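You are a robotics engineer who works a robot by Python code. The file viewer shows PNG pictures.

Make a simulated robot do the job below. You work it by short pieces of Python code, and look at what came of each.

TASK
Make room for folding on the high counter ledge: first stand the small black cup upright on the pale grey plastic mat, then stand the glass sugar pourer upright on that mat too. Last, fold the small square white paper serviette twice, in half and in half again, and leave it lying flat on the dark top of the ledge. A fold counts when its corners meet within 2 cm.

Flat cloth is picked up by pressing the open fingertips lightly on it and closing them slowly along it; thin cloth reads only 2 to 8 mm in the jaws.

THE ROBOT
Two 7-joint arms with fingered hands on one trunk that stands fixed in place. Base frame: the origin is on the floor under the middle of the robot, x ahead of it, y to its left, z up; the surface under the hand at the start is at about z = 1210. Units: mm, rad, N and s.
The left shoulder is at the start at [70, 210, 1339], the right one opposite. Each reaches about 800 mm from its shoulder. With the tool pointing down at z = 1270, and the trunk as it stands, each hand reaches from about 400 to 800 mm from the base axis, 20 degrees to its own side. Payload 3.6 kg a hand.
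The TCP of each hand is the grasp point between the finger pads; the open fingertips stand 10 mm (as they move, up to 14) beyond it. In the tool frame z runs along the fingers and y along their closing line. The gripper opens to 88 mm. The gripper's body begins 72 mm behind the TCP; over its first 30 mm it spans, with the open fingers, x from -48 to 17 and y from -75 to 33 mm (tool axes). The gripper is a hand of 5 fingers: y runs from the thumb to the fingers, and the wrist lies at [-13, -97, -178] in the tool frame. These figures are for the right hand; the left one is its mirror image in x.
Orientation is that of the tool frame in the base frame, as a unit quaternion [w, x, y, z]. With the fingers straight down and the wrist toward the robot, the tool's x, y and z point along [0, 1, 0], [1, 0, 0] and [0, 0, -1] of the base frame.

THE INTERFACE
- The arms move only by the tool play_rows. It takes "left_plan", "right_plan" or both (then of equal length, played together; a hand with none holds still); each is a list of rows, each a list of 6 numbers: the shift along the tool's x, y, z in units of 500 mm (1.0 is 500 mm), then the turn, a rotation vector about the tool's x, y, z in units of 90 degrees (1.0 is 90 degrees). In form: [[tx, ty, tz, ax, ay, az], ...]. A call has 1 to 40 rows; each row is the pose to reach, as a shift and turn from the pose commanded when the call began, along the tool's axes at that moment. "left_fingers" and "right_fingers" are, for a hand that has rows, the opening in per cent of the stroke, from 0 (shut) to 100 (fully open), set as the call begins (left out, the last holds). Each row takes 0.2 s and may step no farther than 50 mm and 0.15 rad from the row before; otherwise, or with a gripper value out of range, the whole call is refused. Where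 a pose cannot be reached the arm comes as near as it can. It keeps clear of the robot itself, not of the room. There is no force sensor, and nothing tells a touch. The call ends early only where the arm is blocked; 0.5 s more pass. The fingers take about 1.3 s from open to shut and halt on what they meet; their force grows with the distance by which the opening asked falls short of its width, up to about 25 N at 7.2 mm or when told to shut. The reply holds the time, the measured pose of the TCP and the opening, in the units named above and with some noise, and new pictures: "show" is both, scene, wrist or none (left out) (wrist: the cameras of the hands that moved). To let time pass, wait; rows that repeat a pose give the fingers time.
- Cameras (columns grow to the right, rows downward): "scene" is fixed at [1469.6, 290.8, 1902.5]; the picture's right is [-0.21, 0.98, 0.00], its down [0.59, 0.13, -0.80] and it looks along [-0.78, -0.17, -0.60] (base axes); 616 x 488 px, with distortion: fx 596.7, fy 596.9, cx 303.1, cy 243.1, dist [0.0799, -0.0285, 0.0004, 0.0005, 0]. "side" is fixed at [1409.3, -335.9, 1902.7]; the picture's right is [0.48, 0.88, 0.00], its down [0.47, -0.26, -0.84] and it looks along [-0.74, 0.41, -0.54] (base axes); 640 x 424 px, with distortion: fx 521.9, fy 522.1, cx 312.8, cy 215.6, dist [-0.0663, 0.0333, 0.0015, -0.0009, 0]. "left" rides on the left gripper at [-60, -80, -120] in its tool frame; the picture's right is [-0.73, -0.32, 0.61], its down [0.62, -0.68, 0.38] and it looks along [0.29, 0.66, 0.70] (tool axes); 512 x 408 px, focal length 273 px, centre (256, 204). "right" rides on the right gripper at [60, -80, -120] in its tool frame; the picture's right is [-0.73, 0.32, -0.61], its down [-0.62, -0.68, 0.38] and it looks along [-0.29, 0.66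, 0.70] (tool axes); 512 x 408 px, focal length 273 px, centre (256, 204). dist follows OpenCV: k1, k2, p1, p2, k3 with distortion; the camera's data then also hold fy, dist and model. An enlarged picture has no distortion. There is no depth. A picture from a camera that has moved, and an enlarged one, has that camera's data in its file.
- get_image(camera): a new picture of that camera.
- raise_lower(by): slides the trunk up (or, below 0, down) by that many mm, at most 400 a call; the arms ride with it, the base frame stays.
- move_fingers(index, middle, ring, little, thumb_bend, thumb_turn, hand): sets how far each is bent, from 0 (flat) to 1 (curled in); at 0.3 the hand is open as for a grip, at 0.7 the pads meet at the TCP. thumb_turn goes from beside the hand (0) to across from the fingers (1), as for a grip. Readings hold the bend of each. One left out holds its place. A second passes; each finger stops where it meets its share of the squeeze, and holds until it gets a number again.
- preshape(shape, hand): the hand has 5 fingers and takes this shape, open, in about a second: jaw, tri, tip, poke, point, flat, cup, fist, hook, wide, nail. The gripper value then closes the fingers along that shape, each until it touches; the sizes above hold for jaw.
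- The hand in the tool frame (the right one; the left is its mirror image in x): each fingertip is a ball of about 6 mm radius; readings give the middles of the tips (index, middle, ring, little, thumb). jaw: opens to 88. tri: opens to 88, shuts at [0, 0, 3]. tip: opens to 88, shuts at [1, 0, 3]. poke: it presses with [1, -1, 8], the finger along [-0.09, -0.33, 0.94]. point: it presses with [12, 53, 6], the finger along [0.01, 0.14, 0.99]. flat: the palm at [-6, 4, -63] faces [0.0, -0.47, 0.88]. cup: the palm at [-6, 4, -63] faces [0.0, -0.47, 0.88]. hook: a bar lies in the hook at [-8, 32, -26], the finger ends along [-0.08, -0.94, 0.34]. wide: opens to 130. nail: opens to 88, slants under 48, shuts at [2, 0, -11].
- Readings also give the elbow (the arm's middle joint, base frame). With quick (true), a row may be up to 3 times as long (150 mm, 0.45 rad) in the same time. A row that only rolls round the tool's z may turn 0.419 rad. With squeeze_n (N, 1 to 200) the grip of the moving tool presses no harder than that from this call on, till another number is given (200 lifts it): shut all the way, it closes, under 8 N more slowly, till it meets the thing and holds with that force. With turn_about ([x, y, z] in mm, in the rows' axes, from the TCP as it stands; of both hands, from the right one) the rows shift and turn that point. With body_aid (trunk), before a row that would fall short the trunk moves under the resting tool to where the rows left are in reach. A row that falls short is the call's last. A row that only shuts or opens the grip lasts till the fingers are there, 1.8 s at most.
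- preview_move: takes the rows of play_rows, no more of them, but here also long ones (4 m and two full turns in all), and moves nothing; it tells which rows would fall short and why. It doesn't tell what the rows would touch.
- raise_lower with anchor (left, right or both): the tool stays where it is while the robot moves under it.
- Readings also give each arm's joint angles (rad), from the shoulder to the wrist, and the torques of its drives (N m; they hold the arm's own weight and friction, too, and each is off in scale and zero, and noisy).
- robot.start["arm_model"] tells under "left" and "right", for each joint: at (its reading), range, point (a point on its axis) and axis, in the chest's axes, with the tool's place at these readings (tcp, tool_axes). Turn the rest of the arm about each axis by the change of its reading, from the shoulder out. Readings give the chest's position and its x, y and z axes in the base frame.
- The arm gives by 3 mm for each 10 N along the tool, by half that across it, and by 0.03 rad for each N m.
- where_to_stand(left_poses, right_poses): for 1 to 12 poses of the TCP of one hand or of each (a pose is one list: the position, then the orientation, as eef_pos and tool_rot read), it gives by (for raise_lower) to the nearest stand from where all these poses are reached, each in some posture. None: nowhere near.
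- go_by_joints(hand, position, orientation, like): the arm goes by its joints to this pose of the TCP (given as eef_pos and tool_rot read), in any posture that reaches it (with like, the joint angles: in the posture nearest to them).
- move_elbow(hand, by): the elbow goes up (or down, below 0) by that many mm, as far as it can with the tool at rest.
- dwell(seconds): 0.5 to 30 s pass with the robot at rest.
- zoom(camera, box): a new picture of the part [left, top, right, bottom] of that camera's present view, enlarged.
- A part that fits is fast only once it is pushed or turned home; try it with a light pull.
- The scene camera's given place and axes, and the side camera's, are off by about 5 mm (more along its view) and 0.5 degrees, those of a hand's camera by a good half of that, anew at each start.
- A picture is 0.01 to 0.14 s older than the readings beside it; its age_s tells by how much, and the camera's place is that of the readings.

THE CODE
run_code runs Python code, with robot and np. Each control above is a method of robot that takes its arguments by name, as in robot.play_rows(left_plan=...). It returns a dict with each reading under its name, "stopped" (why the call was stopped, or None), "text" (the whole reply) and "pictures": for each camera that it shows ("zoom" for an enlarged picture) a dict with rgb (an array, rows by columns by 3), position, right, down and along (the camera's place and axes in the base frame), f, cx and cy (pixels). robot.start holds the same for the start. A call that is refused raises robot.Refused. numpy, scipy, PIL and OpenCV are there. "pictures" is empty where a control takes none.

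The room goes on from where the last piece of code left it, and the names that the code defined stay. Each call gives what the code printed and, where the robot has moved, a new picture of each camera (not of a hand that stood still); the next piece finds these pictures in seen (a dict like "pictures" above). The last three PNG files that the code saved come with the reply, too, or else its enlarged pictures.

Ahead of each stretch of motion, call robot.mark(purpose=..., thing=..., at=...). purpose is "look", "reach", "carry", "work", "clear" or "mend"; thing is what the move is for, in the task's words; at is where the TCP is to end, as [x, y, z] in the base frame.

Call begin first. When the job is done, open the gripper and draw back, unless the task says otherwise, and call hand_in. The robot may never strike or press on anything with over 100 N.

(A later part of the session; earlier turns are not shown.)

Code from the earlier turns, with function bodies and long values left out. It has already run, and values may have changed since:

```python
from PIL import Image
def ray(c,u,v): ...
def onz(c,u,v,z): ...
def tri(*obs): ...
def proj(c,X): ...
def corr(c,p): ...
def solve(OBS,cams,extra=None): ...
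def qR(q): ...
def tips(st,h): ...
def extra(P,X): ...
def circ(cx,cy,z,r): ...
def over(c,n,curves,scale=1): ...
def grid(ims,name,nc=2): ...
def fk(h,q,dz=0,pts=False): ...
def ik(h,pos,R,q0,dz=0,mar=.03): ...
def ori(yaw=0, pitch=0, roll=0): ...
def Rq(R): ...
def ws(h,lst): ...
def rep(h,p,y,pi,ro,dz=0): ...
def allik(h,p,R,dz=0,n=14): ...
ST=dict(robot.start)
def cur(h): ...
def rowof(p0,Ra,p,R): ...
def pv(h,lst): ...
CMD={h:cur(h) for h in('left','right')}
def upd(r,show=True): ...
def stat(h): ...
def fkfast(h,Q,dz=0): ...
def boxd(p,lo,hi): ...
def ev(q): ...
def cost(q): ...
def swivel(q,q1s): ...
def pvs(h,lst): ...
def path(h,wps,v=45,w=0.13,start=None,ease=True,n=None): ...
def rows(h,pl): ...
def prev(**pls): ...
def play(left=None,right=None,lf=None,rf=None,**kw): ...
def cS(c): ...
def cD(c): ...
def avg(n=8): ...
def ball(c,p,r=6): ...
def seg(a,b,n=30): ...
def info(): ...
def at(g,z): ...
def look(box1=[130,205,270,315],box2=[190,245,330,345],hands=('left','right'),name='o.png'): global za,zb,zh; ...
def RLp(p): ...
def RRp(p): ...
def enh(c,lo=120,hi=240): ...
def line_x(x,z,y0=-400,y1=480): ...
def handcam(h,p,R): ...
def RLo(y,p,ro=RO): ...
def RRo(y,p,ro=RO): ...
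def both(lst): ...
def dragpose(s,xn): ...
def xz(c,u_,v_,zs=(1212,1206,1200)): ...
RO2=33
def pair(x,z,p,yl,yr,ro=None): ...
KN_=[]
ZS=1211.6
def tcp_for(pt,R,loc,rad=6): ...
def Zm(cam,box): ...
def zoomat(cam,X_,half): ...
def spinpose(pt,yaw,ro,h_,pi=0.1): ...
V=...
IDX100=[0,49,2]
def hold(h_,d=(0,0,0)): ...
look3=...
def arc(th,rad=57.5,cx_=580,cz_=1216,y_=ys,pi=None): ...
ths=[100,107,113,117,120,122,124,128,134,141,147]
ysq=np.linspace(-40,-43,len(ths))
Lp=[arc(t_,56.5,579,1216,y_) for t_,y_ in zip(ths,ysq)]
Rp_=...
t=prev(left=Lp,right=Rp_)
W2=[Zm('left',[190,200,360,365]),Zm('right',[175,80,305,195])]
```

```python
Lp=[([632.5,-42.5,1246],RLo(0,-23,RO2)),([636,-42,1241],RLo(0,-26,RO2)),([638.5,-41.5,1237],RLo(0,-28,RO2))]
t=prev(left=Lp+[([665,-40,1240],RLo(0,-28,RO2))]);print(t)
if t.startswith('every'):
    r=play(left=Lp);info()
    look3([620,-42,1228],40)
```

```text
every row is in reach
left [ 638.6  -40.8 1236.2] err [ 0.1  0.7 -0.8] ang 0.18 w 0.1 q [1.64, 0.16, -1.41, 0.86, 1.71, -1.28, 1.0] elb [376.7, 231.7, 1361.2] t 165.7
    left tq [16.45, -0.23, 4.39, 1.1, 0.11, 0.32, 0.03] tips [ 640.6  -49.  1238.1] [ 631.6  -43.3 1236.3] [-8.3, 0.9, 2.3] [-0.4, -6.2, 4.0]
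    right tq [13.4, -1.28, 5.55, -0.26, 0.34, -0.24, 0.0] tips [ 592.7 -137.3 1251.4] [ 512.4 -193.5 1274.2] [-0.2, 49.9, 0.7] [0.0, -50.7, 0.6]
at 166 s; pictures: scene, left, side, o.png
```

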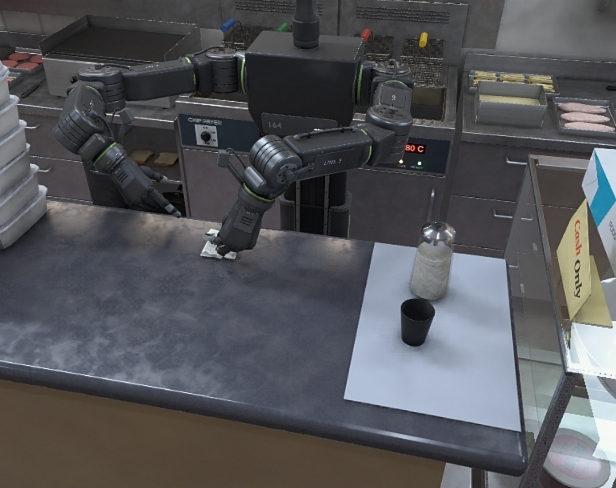

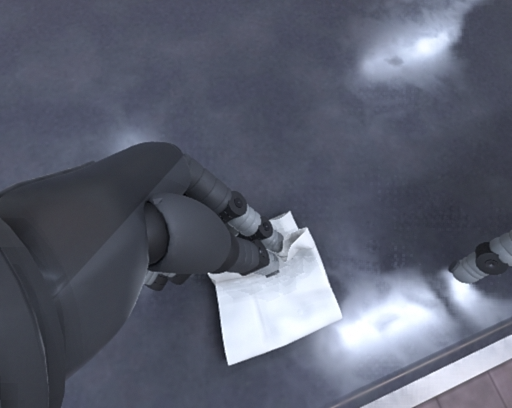

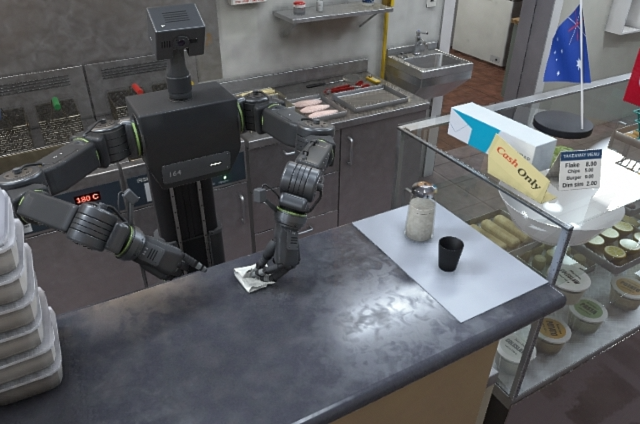

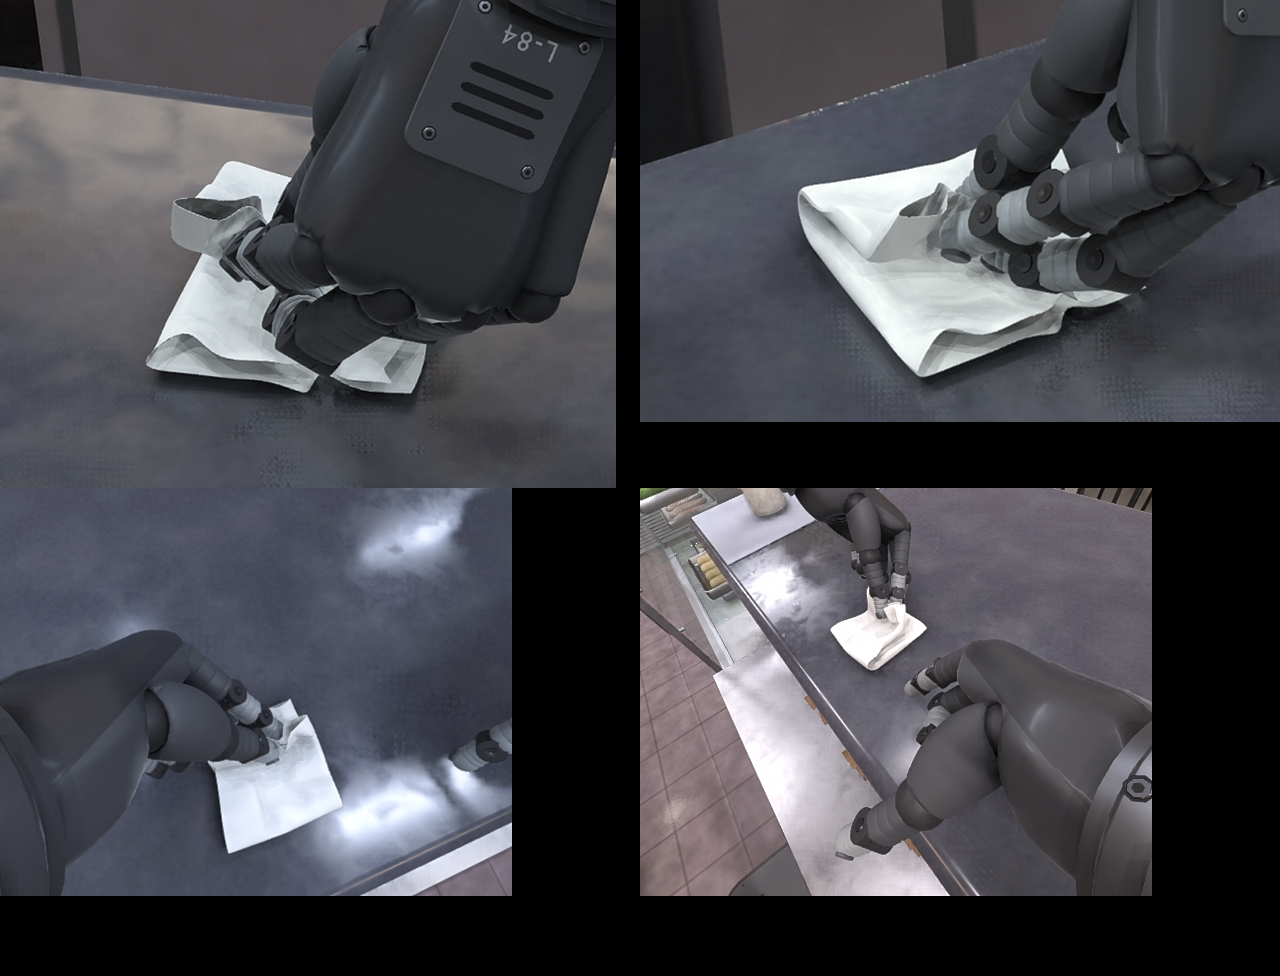

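```python
robot.mark(purpose='clear',thing='white paper serviette',at=[672,-15,1285])
r=play(left=[([640,-41.5,1239],RLo(0,-26,RO2)),([644,-41.5,1240],RLo(0,-22,RO2))],lf=18)
r=play(left=[([651,-41.5,1239],RLo(0,-16,RO2)),([660,-41.5,1238],RLo(0,-10,RO2)),([669,-41.5,1238],RLo(0,-5,RO2)),([675,-40,1243],RLo(0,-2,RO2)),([677,-32,1262],RLo(0,0,30)),([672,-15,1285],RLo(0,0,27))]);info()
def look4(Xc,half=32,hl=75,hr=50):
    global V
    V=[zoomat('scene',Xc,half),zoomat('side',Xc,half),zoomat('left',Xc,hl),zoomat('right',Xc,hr)]
    grid([Image.fromarray(c['rgb']) for c in V],'o.png')
look4([622,-40,1225])
```

```text
left [ 644.5  -40.1 1238.8] err [ 0.5  1.4 -1.2] ang 0.25 w 16.1 q [1.64, 0.2, -1.42, 0.96, 1.65, -1.19, 1.04] elb [374.8, 243.9, 1362.4] t 167.0
left [ 671.2  -12.3 1285.3] err [-0.8  2.7  0.3] ang 0.46 w 16.3 q [1.73, 0.34, -1.49, 1.2, 1.39, -1.01, 1.1] elb [365.0, 284.3, 1386.4] t 168.8
    left tq [16.75, -0.47, 5.48, 0.08, -0.12, 0.34, -0.02] tips [ 685.1  -20.3 1285.7] [ 657.4  -13.8 1284. ] [-7.3, 13.9, 3.2] [-0.7, -13.8, 1.9]
    right tq [13.28, -1.53, 5.66, 0.11, 0.38, -0.28, 0.01] tips [ 592.7 -137.  1251.4] [ 512.4 -193.2 1274.2] [-0.2, 49.9, 0.7] [0.0, -50.7, 0.6]
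at 169 s; pictures: scene, left, side, o.png
```

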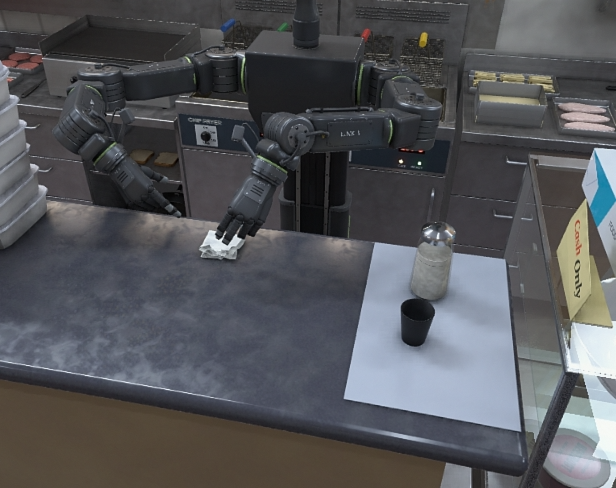

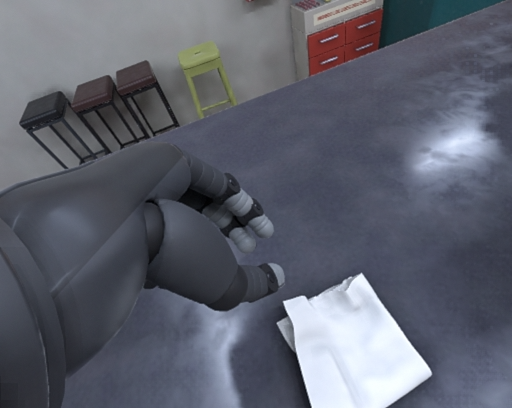

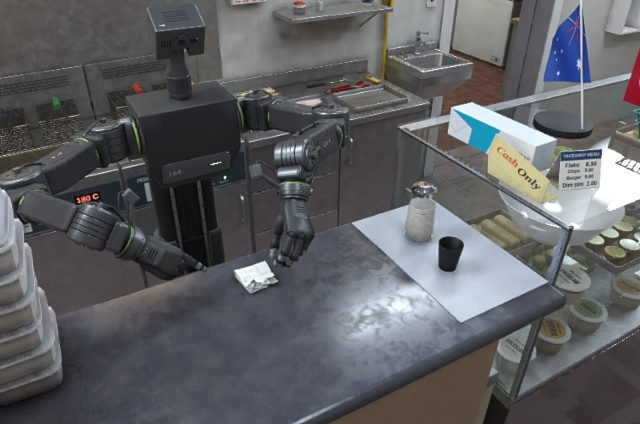

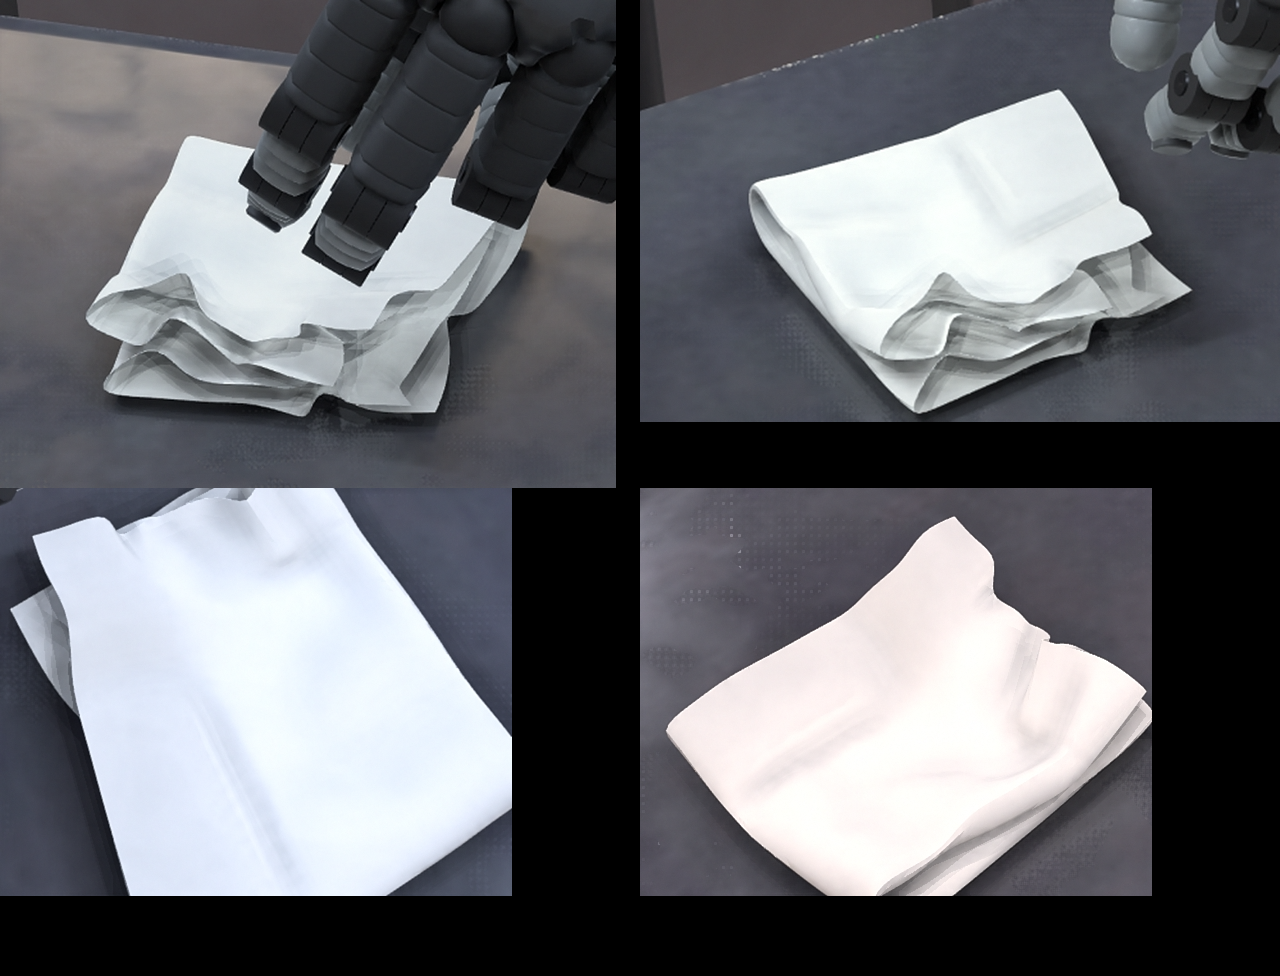

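```python
pts={'L1':[(V[0],436,412),(V[1],552,290),(V[2],10,120)],'L2':[(V[0],409,404),(V[1],510,284)],'L3':[(V[0],337,386),(V[1],470,311)],
'L4':[(V[0],438,290),(V[1],512,234),(V[2],33,47),(V[3],314,28)],'fF':[(V[0],104,391),(V[1],278,412)],'nF':[(V[0],86,318),(V[1],243,353)],
'peak':[(V[0],185,273),(V[1],305,272)],'peak2':[(V[0],392,294),(V[1],440,261)],'bendR':[(V[0],187,137),(V[1],113,183)]}
K={}
for k,o_ in pts.items():
    K[k]=tri(*o_[:2])[0];print(k,tri(*o_[:2]),tri(*o_))
import itertools
for a,b in itertools.combinations(['L1','L2','L3','L4'],2):print(a,b,np.linalg.norm(K[a]-K[b]).round(1),np.linalg.norm((K[a]-K[b])[:2]).round(1))
print(np.linalg.norm(K['fF']-K['nF']))
W2=[zoomat('scene',[652,-18,1225],16),zoomat('side',[652,-18,1225],16)]
grid([Image.fromarray(c['rgb']) for c in W2],'o.png')
```

```text
L1 (array([ 654.4,   -4.6, 1215.6]), [0.0, 0.0]) (array([ 655.6,   -4.3, 1216.6]), [0.2, 0.7, 0.6])
L2 (array([ 649.4,  -11.3, 1214.4]), [1.5, 1.5]) (array([ 649.4,  -11.3, 1214.4]), [1.5, 1.5])
L3 (array([ 656.3,  -23.6, 1219.7]), [0.4, 0.4]) (array([ 656.3,  -23.6, 1219.7]), [0.4, 0.4])
L4 (array([ 641.9,   -8.3, 1229.1]), [5.0, 5.0]) (array([ 655.3,  -11.6, 1237.2]), [10.5, 3.0, 5.2, 5.1])
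fF (array([ 663.4,  -68.4, 1216.9]), [0.1, 0.1]) (array([ 663.4,  -68.4, 1216.9]), [0.1, 0.1])
nF (array([ 658.1,  -72.7, 1229.9]), [0.0, 0.0]) (array([ 658.1,  -72.7, 1229.9]), [0.0, 0.0])
peak (array([ 649.1,  -55.2, 1236.9]), [0.0, 0.0]) (array([ 649.1,  -55.2, 1236.9]), [0.0, 0.0])
peak2 (array([ 633.4,  -20.8, 1220.2]), [4.6, 4.6]) (array([ 633.4,  -20.8, 1220.2]), [4.6, 4.6])
bendR (array([ 594.2,  -74.8, 1227.8]), [0.2, 0.2]) (array([ 594.2,  -74.8, 1227.8]), [0.2, 0.2])
L1 L2 8.4 8.3
L1 L3 19.6 19.2
L1 L4 18.7 13.0
L2 L3 15.1 14.1
L2 L4 16.7 8.1
L3 L4 23.0 21.0
14.669512805865924
at 171 s; pictures: o.png
```

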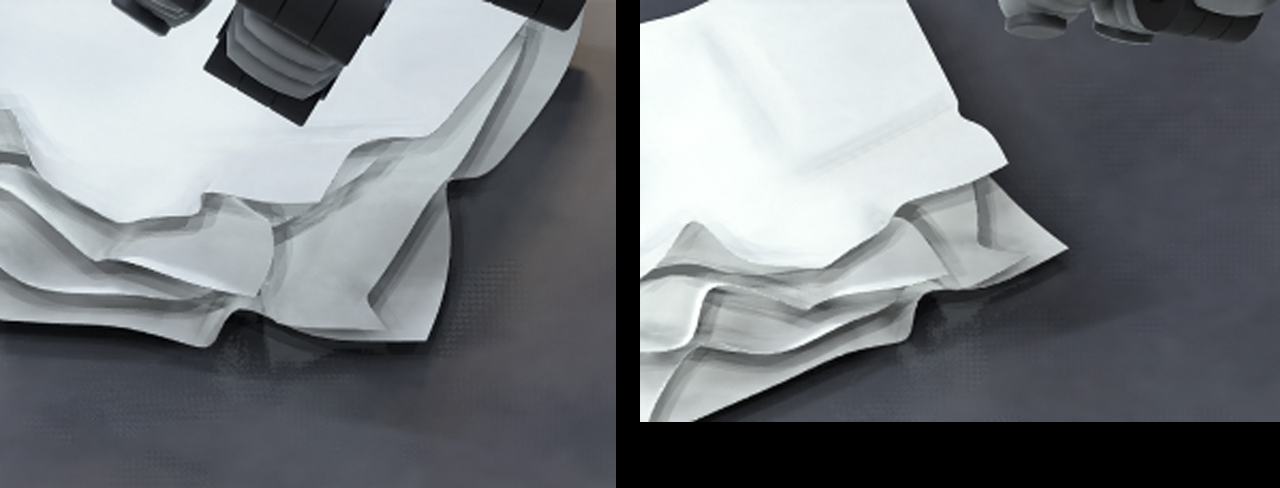

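```python
print(tri((V[1],512,234),(V[2],33,47),(V[3],314,28)),tri((V[1],512,234),(V[2],33,47)))
print('L4',tri((W2[0],425,138),(W2[1],368,163)),tri((W2[0],425,138),(W2[1],368,163),(V[2],33,47),(V[3],314,28)))
print('L1',tri((W2[0],426,341),(W2[1],429,248)),'L2',tri((W2[0],385,331),(W2[1],390,255)),'L3',tri((W2[0],258,297),(W2[1],305,276)))
p4=tri((V[1],512,234),(V[2],33,47),(V[3],314,28))[0];print(proj(W2[0],p4),proj(W2[1],p4))
```

```text
(array([ 658.1,  -14.2, 1235.1]), [1.3, 2.9, 2.8]) (array([ 659.8,  -14.4, 1238.2]), [0.6, 0.6])
L4 (array([ 642.7,   -8.6, 1229.6]), [4.9, 4.9]) (array([ 655.4,  -11.8, 1237.3]), [10.2, 2.9, 5.1, 5.1])
L1 (array([ 654.6,   -4.6, 1215.7]), [0.0, 0.0]) L2 (array([ 653.5,   -9.8, 1215.7]), [0.1, 0.1]) L3 (array([ 656.9,  -23.7, 1220.5]), [0.1, 0.1])
[[325.9 215.5]] [[368.9 172.9]]
at 171 s; pictures: none, as the robot has not moved
```

```python
robot.mark(purpose='reach',thing='white paper serviette',at=[590,-15,1220])
r=upd(robot.preshape(shape='flat',hand='left'));FT=np.array(ST['left_fingertips']);print(FT,ST['left_bend'])
nrm=np.array([0,-.47,.88]);alo=np.array([0,.88,.47]);palm=np.array([6,4,-63.])
print([( round(float((t_-palm)@alo),1),round(float((t_-palm)@nrm),1),t_[0]) for t_ in FT])
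for yw_ in(0,-15,-30):
    Rf=ori(yw_,25,0);loc=FT[:3].mean(0)-alo*22+[3,0,0]
    pf=np.array([640,-38,1228])-Rf@loc
    print(yw_,pf,prev(left=[(pf+[0,0,45],Rf),(pf,Rf)])[:150]);print('  tips',(pf+FT@Rf.T).round().tolist(),'cam',pf+Rf@[-60,-80,-120],'palm',pf+Rf@palm,'heel',pf+Rf@[0,-44,-75])
```

```text
[[ -9.9  80.1 -19. ]
 [  8.7  86.8 -12.7]
 [ 27.6  77.9 -15.9]
 [ 47.1  55.  -22.6]
 [-39.5  43.3 -38.6]] [0.01, 0.02, 0.05, 0.17, 0.33, 0.19]
[(87.6, 3.0, np.float64(-9.9)), (96.5, 5.3, np.float64(8.7)), (87.2, 6.7, np.float64(27.6)), (63.9, 11.6, np.float64(47.1)), (46.1, 3.0, np.float64(-39.5))]
0 [ 594.7  -49.8 1177.9] every row is in reach
  tips [[659.0, -60.0, 1229.0], [668.0, -41.0, 1226.0], [659.0, -22.0, 1225.0], [635.0, -3.0, 1222.0], [618.0, -89.0, 1231.0]] cam [ 471.4 -109.8 1252.9] palm [ 571.7  -43.8 1236.7] heel [ 523.1  -49.8 1227.3]
-15 [ 593.2  -37.7 1177.9] every row is in reach
  tips [[653.0, -64.0, 1229.0], [666.0, -48.0, 1226.0], [662.0, -28.0, 1225.0], [644.0, -3.0, 1222.0], [605.0, -82.0, 1231.0]] cam [ 458.6  -63.7 1252.9] palm [ 572.5  -25.9 1236.7] heel [ 524.   -19.1 1227.3]
-30 [ 594.8  -25.6 1177.9] every row is in reach
  tips [[646.0, -66.0, 1229.0], [663.0, -55.0, 1226.0], [664.0, -34.0, 1225.0], [653.0, -5.0, 1222.0], [595.0, -71.0, 1231.0]] cam [ 458.1  -15.9 1252.9] palm [ 577.9   -8.9 1236.7] heel [ 532.9   10.2 1227.3]
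at 172 s; pictures: scene, left, side
```

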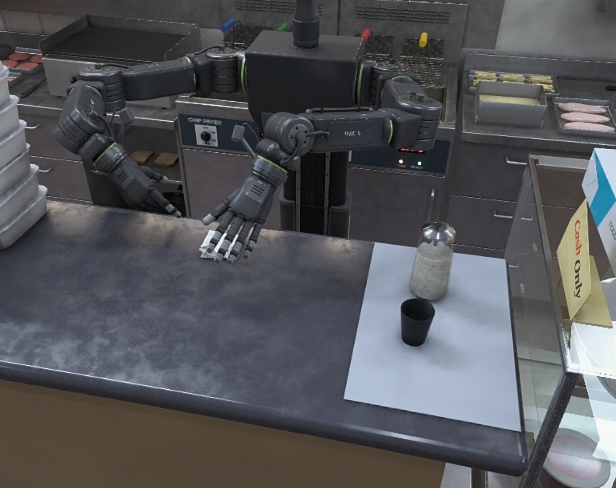

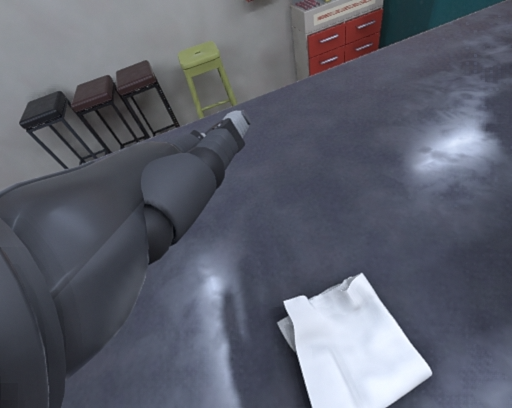

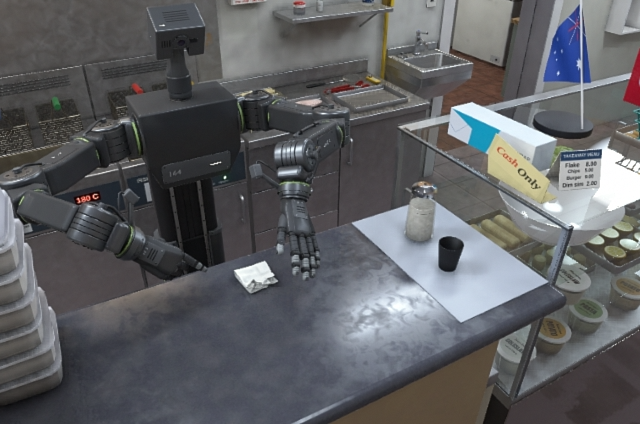

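```python
Rf=ori(-3,25.5,0);ring=np.array([28,78,-18.])
pf=np.array([661,-15,1225.5])-Rf@ring
Lp=path('left',[(pf+[0,0,32],Rf)],v=28)
t=prev(left=Lp+[(pf,Rf)]);print(len(Lp),t,pf)
if t.startswith('every'):
    r=play(left=Lp);FT=np.array(ST['left_fingertips']);print(FT,ST['left_bend'],'\n',tips(ST,'left'),ST['left_joint torques'])
    V=[zoomat('scene',[610,-30,1240],55),zoomat('side',[610,-30,1240],55),robot.get_image(camera='left')['pictures']['left'],Zm('right',[130,40,330,200])]
    grid([Image.fromarray(c['rgb']) for c in V],'o.png')
```

```text
7 every row is in reach [ 597.   -39.7 1175.7]
left [ 596.5  -38.1 1208. ] err [-0.5  1.6  0.3] ang 0.18 w 0.0 q [1.83, 0.25, -1.89, 1.76, 0.64, -1.28, 1.75] elb [364.3, 257.7, 1405.5] t 176.5
[[-10.4  81.5 -19.3]
 [  8.6  88.7 -16.4]
 [ 27.4  82.  -20.3]
 [ 45.4  63.2 -29.6]
 [-34.2  46.9 -39.2]] [0.0, 0.0, 0.01, 0.01, 0.7, 0.0] 
 [[ 661.2  -52.  1260.3]
 [ 670.   -33.5 1260.8]
 [ 663.3  -14.3 1261.5]
 [ 643.3    4.8 1261.8]
 [ 620.2  -73.6 1263.5]] [14.84, -0.14, 5.4, -0.63, -0.79, -0.27, 0.02]
at 177 s; pictures: scene, left, side, o.png
```

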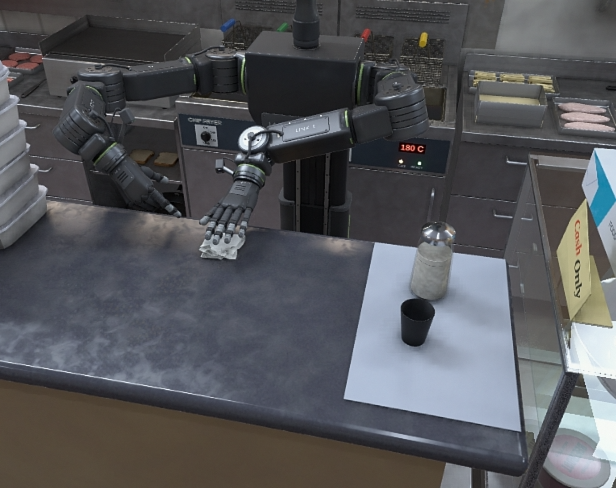

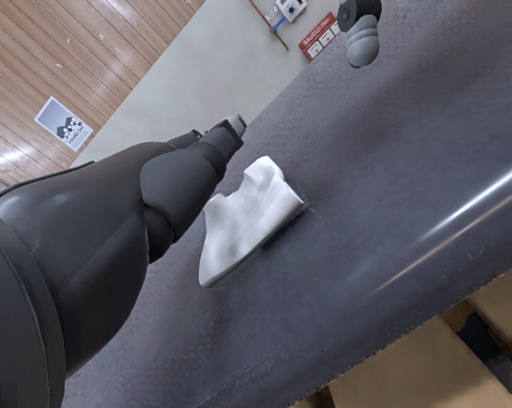

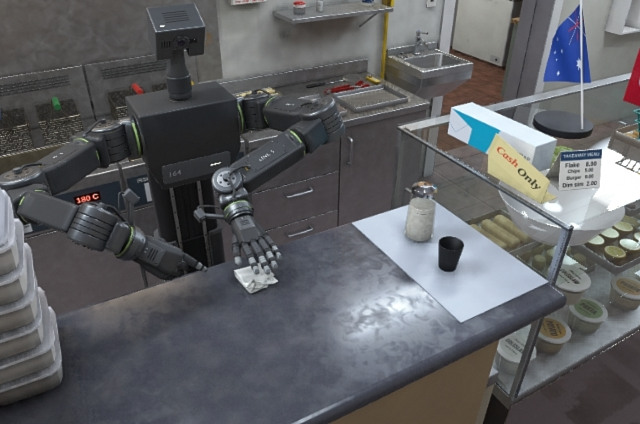

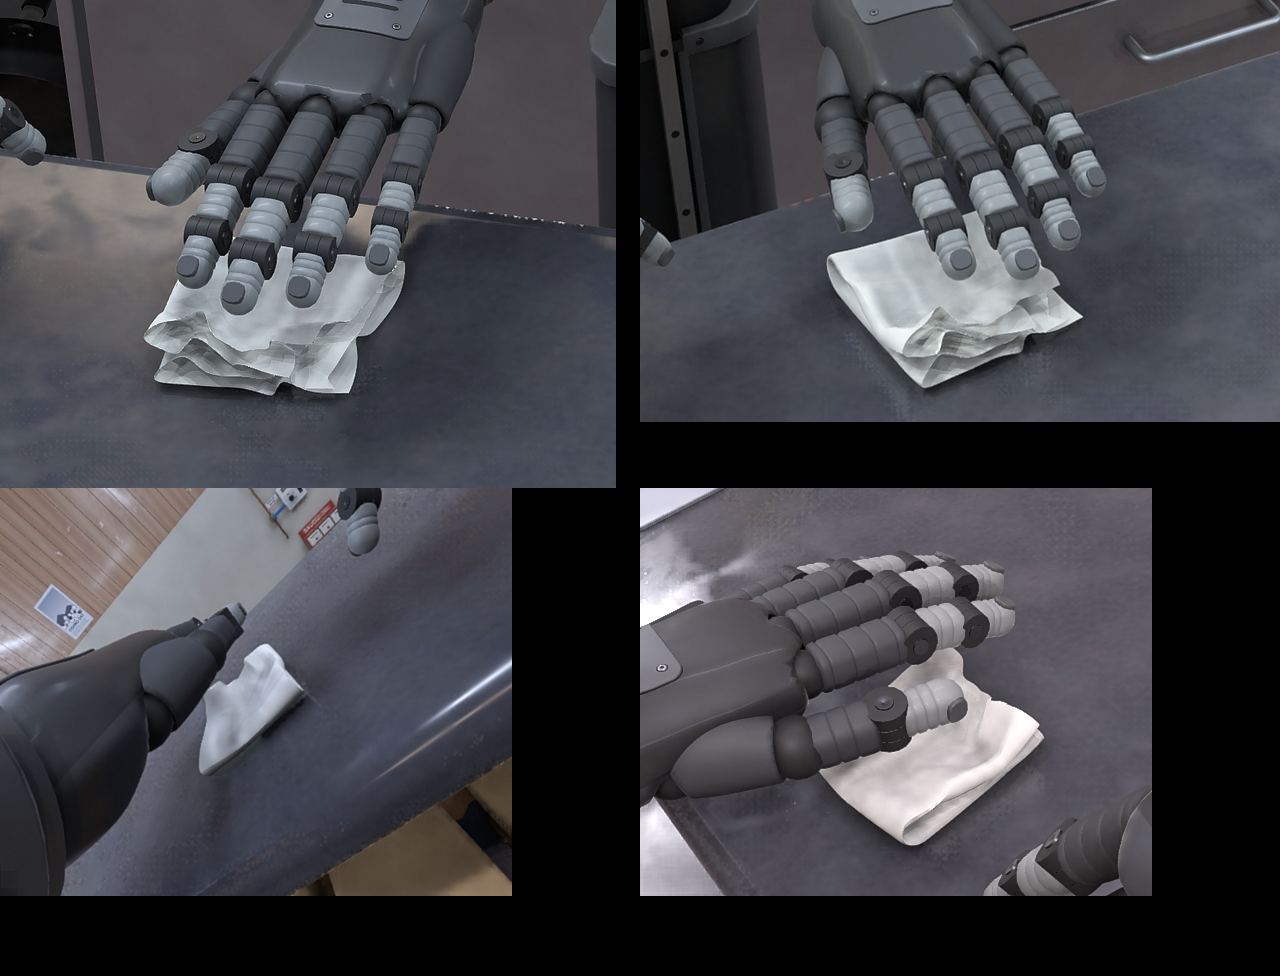

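```python
robot.mark(purpose='work',thing='white paper serviette',at=(pf+[0,0,-5]).tolist())
l0=CMD['left'][0]+[0,-2,0]
r=play(left=[(l0-[0,0,d],Rf) for d in(10,20,27,32,35,37)]);print(tips(ST,'left'),ST['left_joint torques'])
V=[zoomat('scene',[620,-35,1225],40),zoomat('side',[620,-35,1225],40),robot.get_image(camera='left')['pictures']['left'],Zm('right',[150,70,330,214])]
grid([Image.fromarray(c['rgb']) for c in V],'o.png')
```

```text
left [ 596.9  -41.2 1170.4] err [-0.1  0.5 -0.3] ang 0.07 w 0.0 q [1.77, 0.23, -1.93, 1.75, 0.56, -1.28, 1.81] elb [370.3, 252.3, 1388.6] t 178.4
[[ 661.5  -55.1 1222.9]
 [ 670.3  -36.5 1223.4]
 [ 663.5  -17.4 1224. ]
 [ 643.6    1.7 1224.3]
 [ 620.5  -76.7 1226. ]] [13.81, 0.53, 5.17, -0.36, -0.76, -0.31, 0.06]
at 179 s; pictures: scene, left, side, o.png
```

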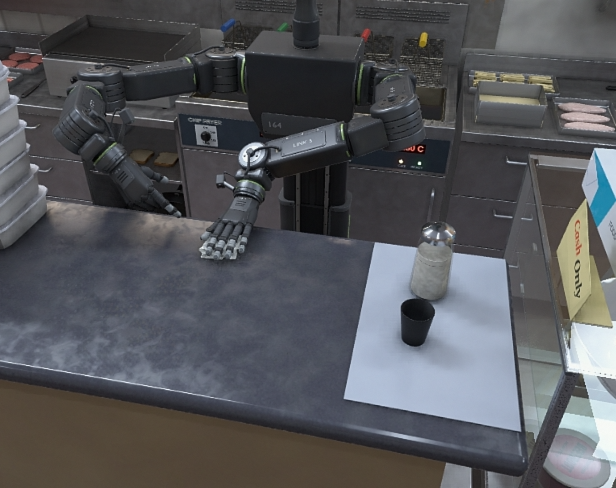

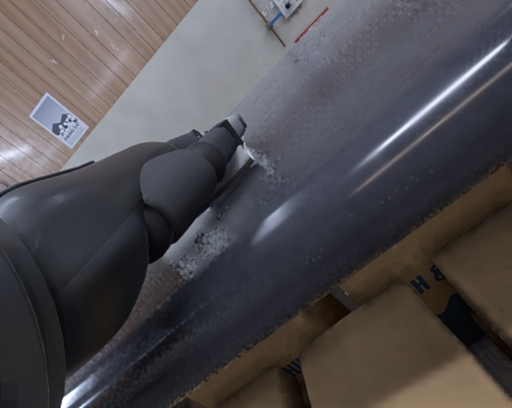

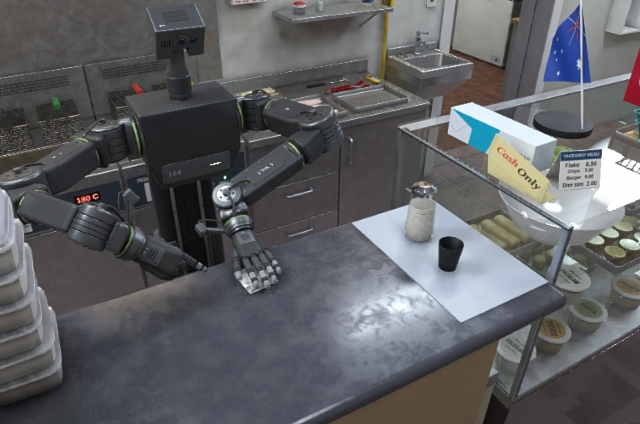

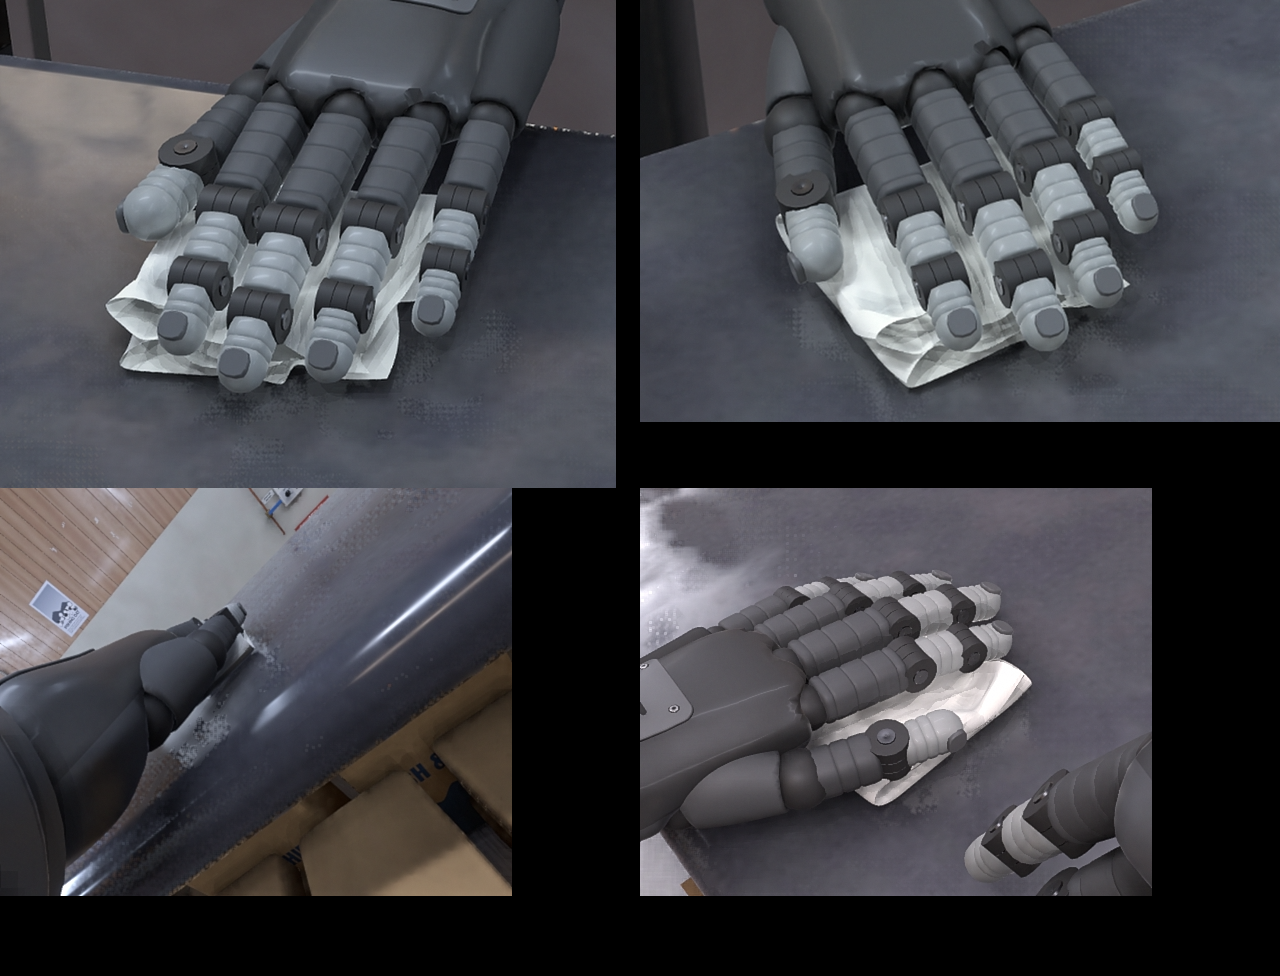

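```python
l0=CMD['left'][0]
r=play(left=[(l0-[0,0,d],Rf) for d in(1,2,2.3,2.3,2.3)]);print(tips(ST,'left'),ST['left_joint torques'])
robot.mark(purpose='clear',thing='white paper serviette',at=(l0+[-15,75,70]).tolist())
Lp=[(l0+d,Rf) for d in(np.array([0,0,2]),np.array([0,0,12]),np.array([0,0,28]),np.array([-3,15,48]),np.array([-9,45,62]),np.array([-15,75,68]))]
r=play(left=Lp)
look4([625,-40,1222],30,80,50)
```

```text
left [ 596.8  -40.5 1167.6] err [-0.2  1.2 -0.8] ang 0.15 w 0.0 q [1.76, 0.22, -1.94, 1.75, 0.55, -1.28, 1.82] elb [374.1, 250.5, 1384.6] t 181.8
[[ 661.5  -54.2 1220. ]
 [ 670.2  -35.7 1220.5]
 [ 663.4  -16.5 1221.2]
 [ 643.4    2.5 1221.5]
 [ 620.6  -76.  1223.1]] [13.8, -0.05, 5.73, -0.76, -0.75, -0.23, 0.04]
left [ 583.3   32.9 1236.8] err [ 1.3 -0.4 -1.9] ang 0.14 w 0.0 q [1.97, 0.47, -1.96, 1.97, 0.67, -1.23, 1.75] elb [338.5, 324.1, 1439.1] t 183.8
at 184 s; pictures: scene, left, side, o.png
```

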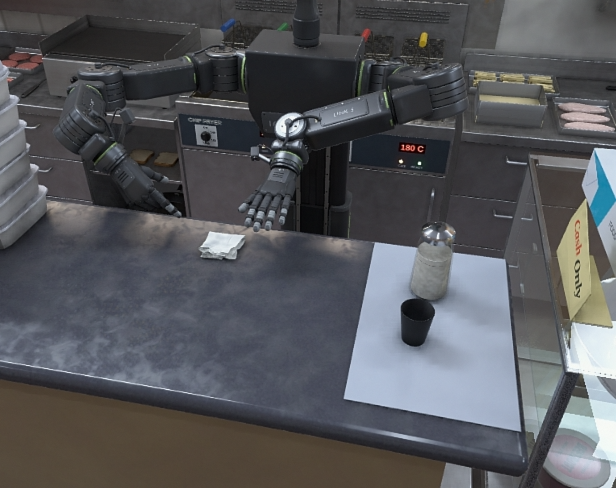

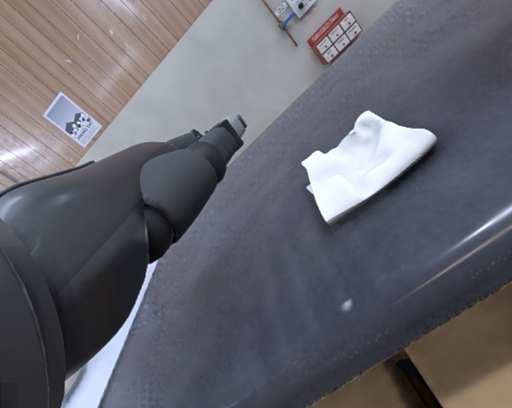

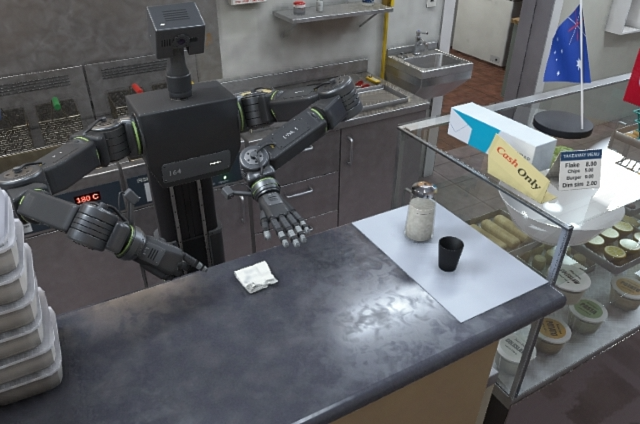

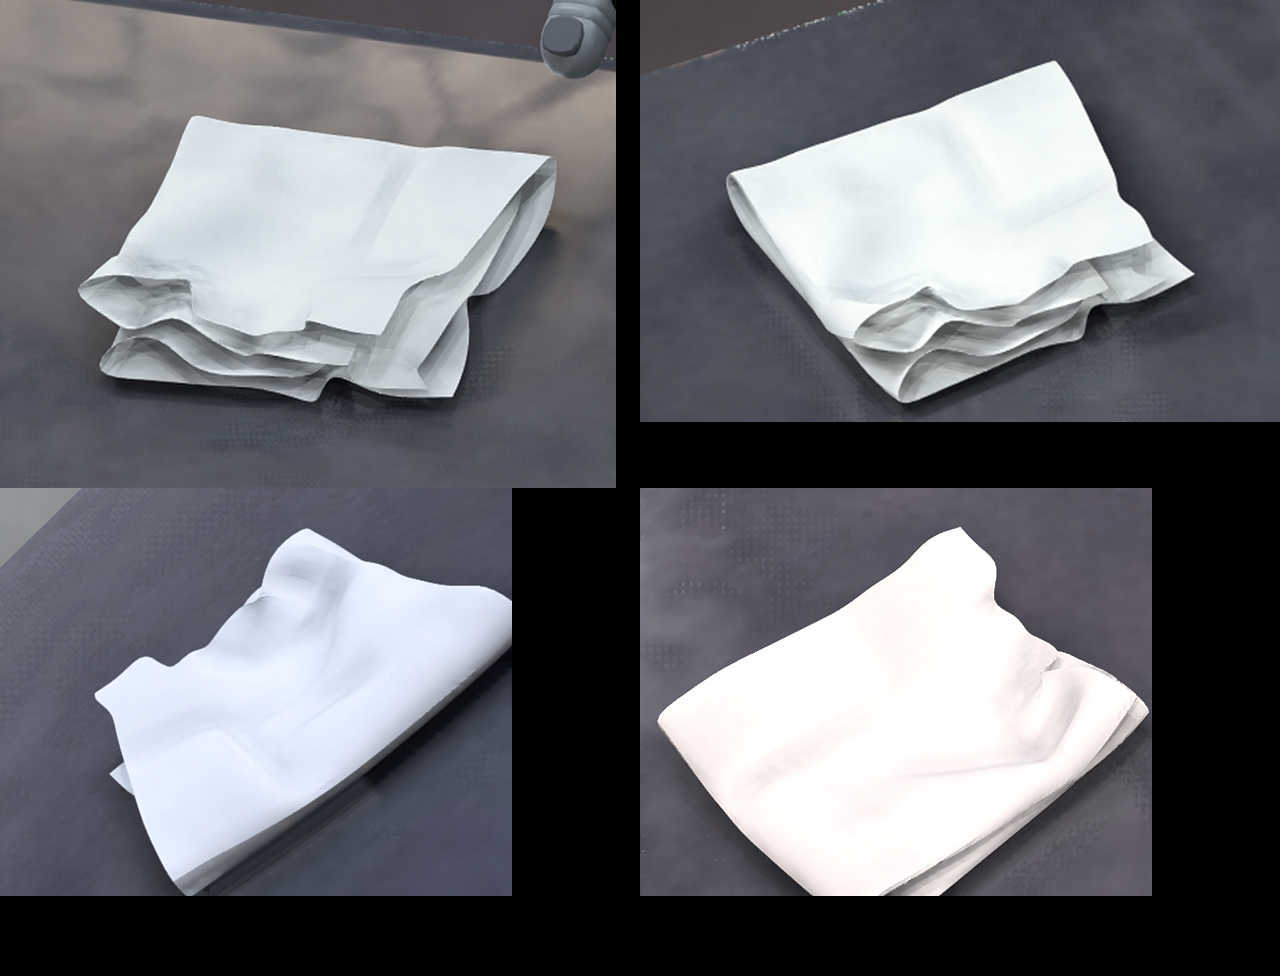

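```python
W2=[zoomat('scene',[652,-18,1222],14),zoomat('side',[652,-18,1222],14)]
grid([Image.fromarray(c['rgb']) for c in W2],'o.png')
pts={'L1':[(V[0],453,397),(V[1],554,274),(V[2],109,284)],'L2':[(V[0],429,391),(V[1],526,278)],'L3':[(V[0],349,366),(V[1],468,304)],
'L4':[(V[0],381,335),(V[1],512,240),(V[2],95,206),(V[3],320,39)],'fF':[(V[0],100,368),(V[1],262,402)],'nF':[(V[0],79,291),(V[1],214,339)],
'peak':[(V[0],190,281),(V[1],291,286)],'bendR':[(V[0],194,116),(V[1],91,172)],'bendL':[(V[0],554,157),(V[1],416,61)]}
def report(pts):
    global K
    K={}
    for k,o_ in pts.items():
        K[k]=tri(*o_[:2])[0];print(k,tri(*o_[:2]),tri(*o_) if len(o_)>2 else '')
    for a,b in itertools.combinations(['L1','L2','L3','L4'],2):print(a,b,np.linalg.norm(K[a]-K[b]).round(1),np.linalg.norm((K[a]-K[b])[:2]).round(1))
    print('fold corners',np.linalg.norm(K['fF']-K['nF']))
report(pts)
```

```text
L1 (array([ 654.5,   -4.7, 1215.6]), [0.0, 0.0]) (array([ 655.2,   -4.6, 1216.3]), [0.1, 0.5, 0.4])
L2 (array([ 652.7,   -9.8, 1215.1]), [0.3, 0.3]) 
L3 (array([ 656.3,  -23.9, 1219.1]), [1.4, 1.4]) 
L4 (array([ 659.9,  -15.4, 1232.2]), [0.1, 0.1]) (array([ 659.1,  -15.7, 1231.1]), [0.3, 0.7, 2.2, 2.9])
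fF (array([ 662.9,  -69. , 1217.4]), [0.3, 0.3]) 
nF (array([ 655.3,  -74.5, 1228.8]), [0.0, 0.0]) 
peak (array([ 648. ,  -55.9, 1228.7]), [0.0, 0.0]) 
bendR (array([ 593. ,  -74.7, 1224.2]), [0.1, 0.1]) 
bendL (array([ 590.3,   -4.4, 1223.6]), [0.1, 0.1]) 
L1 L2 5.4 5.4
L1 L3 19.6 19.3
L1 L4 20.4 12.0
L2 L3 15.1 14.6
L2 L4 19.4 9.1
L3 L4 16.0 9.2
fold corners 14.805131742603937
at 186 s; pictures: o.png
```

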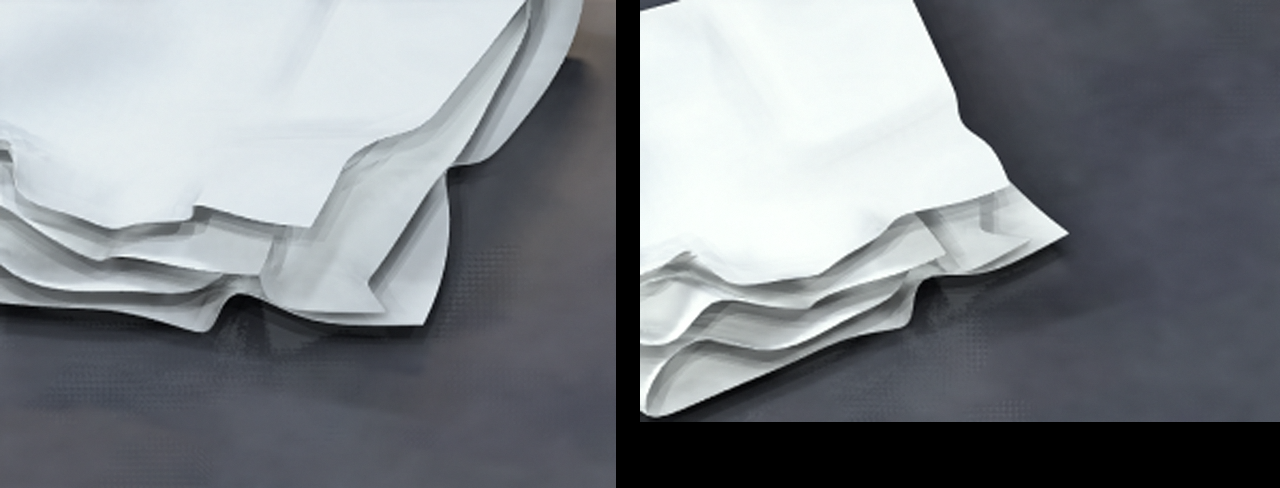

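```python
print('L3',tri((W2[0],262,275),(W2[1],305,259)),'L4',tri((W2[0],311,228),(W2[1],370,186)),'L1',tri((W2[0],423,325),(W2[1],429,233)))
print('L1 edge',onz(W2[0],449,215,1214),onz(W2[0],440,280,1214),'L2 edge',onz(W2[0],368,288,1218),'tube valley',tri((V[0],125,328),(V[1],222,346)))
RpL=RLo(0,-9,48);RpR=RRo(18,-12,45)
pinL=np.array([647,-5.5,0.])
def holdL(h_,d=(0,0,0)):return tcp_for(at(pinL+np.array(d),ZS+h_),RpL,IDX100),RpL
def pushR(y_,z_=1228.5,x_=649):return np.array([x_,y_,z_])-RpR@np.array(IDX100),RpR
Lp=path('left',[(holdL(60,(0,35,0))[0],RLo(0,3,28)),holdL(24,(0,14,0))],v=28,w=.14)+[holdL(13,(0,8,0)),holdL(6,(0,3,0)),holdL(2,(0,0,0)),holdL(0.2)]
Rp_=path('right',[pushR(-108,1238),pushR(-88)],v=18,n=len(Lp))
t=prev(left=Lp+[Lp[-1]],right=Rp_+[pushR(-68)]);print(len(Lp),t)
for p,R_ in Lp[::2]:print((p+R_@np.array(IDX100)).round(),(p+R_@[0,-50,1]).round(),[round(float((p+R_@k)[2])) for k in KN_])
```

```text
L3 (array([ 656.1,  -23.6, 1220.5]), [0.4, 0.4]) L4 (array([ 660.3,  -15.4, 1232.4]), [0.1, 0.1]) L1 (array([ 654.9,   -4.8, 1216. ]), [0.0, 0.0])
L1 edge [ 632.    -8.9 1214. ] [ 644.1   -6.2 1214. ] L2 edge [ 652.1  -12.1 1218. ] tube valley (array([ 646.5,  -69.7, 1216.4]), [1.6, 1.6])
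14 every row is in reach
[ 631.   31. 1267.] [ 539.   35. 1230.] [1291, 1296, 1305]
[ 642.   32. 1286.] [ 545.   33. 1263.] [1313, 1314, 1322]
[ 647.   31. 1289.] [ 549.   31. 1281.] [1316, 1315, 1320]
[ 648.   24. 1276.] [ 549.   25. 1280.] [1301, 1297, 1299]
[ 647.   11. 1248.] [ 549.   12. 1262.] [1269, 1263, 1263]
[ 647.    2. 1231.] [ 549.    3. 1247.] [1252, 1245, 1244]
[ 647.   -6. 1220.] [ 549.   -5. 1236.] [1241, 1234, 1233]
at 188 s; pictures: scene, side
```

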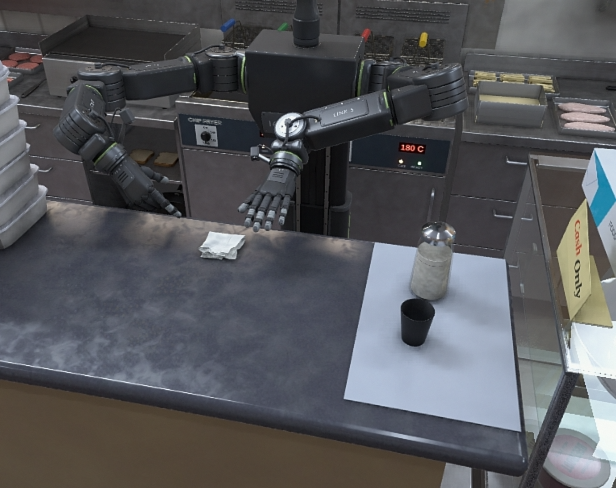

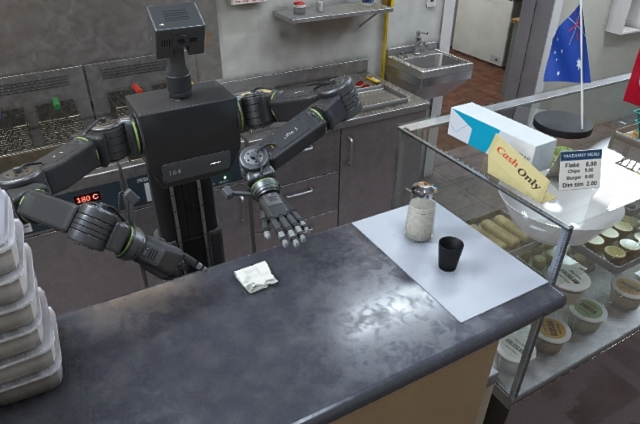

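```python
pinL=np.array([648,-7.5,0.])
Lp=path('left',[(holdL(60,(0,35,0))[0],RLo(0,3,28)),holdL(24,(0,16,0))],v=28,w=.14)+[holdL(12,(0,10,0)),holdL(5,(0,4,0)),holdL(2,(0,0,0)),holdL(0.0)]
robot.mark(purpose='mend',thing='white paper serviette',at=holdL(0)[0].tolist())
r=play(left=Lp[:4]);upd(robot.preshape(shape='tip',hand='left'))
Lp=Lp[4:];Rp_=path('right',[pushR(-108,1238),pushR(-88)],v=18,n=len(Lp))
t=prev(left=Lp,right=Rp_);print(t)
if t.startswith('every'):
    r=play(left=Lp,right=Rp_,lf=100,squeeze_n=200);info()
    look4([635,-40,1222],32,80,80)
```

```text
left [ 599.5   30.4 1284. ] err [ 1.9 -0.8  1.1] ang 0.22 w 0.0 q [1.98, 0.58, -1.81, 1.76, 1.18, -0.94, 1.48] elb [321.0, 353.7, 1441.4] t 190.3
every row is in reach
left [ 600.5   -5.4 1225.5] err [ 0.7  0.6 -1.1] ang 0.23 w 88.0 q [1.7, 0.62, -1.71, 1.62, 1.48, -0.62, 1.45] elb [337.0, 364.2, 1369.3] t 193.9
right [ 601.9 -106.2 1243.5] err [-2.2 -2.1  3.4] ang 0.39 w 75.7 q [1.67, 0.74, -1.6, 1.33, -0.98, 0.96, -2.67] elb [315.2, -395.3, 1361.6] t 193.9
    left tq [14.3, -0.12, 5.91, 0.29, -0.14, 0.49, -0.02] tips [ 649.2   -6.6 1216.3] [ 550.    -6.2 1232.9] [0.4, 49.5, 1.8] [-0.2, -51.0, 1.1]
    right tq [13.84, -0.95, 5.66, -0.12, 0.19, -0.49, 0.0] tips [ 648.   -90.6 1232.3] [ 554.6 -121.4 1253.8] [-0.2, 49.9, 0.7] [0.0, -50.7, 0.6]
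at 194 s; pictures: scene, right, left, side, o.png
```

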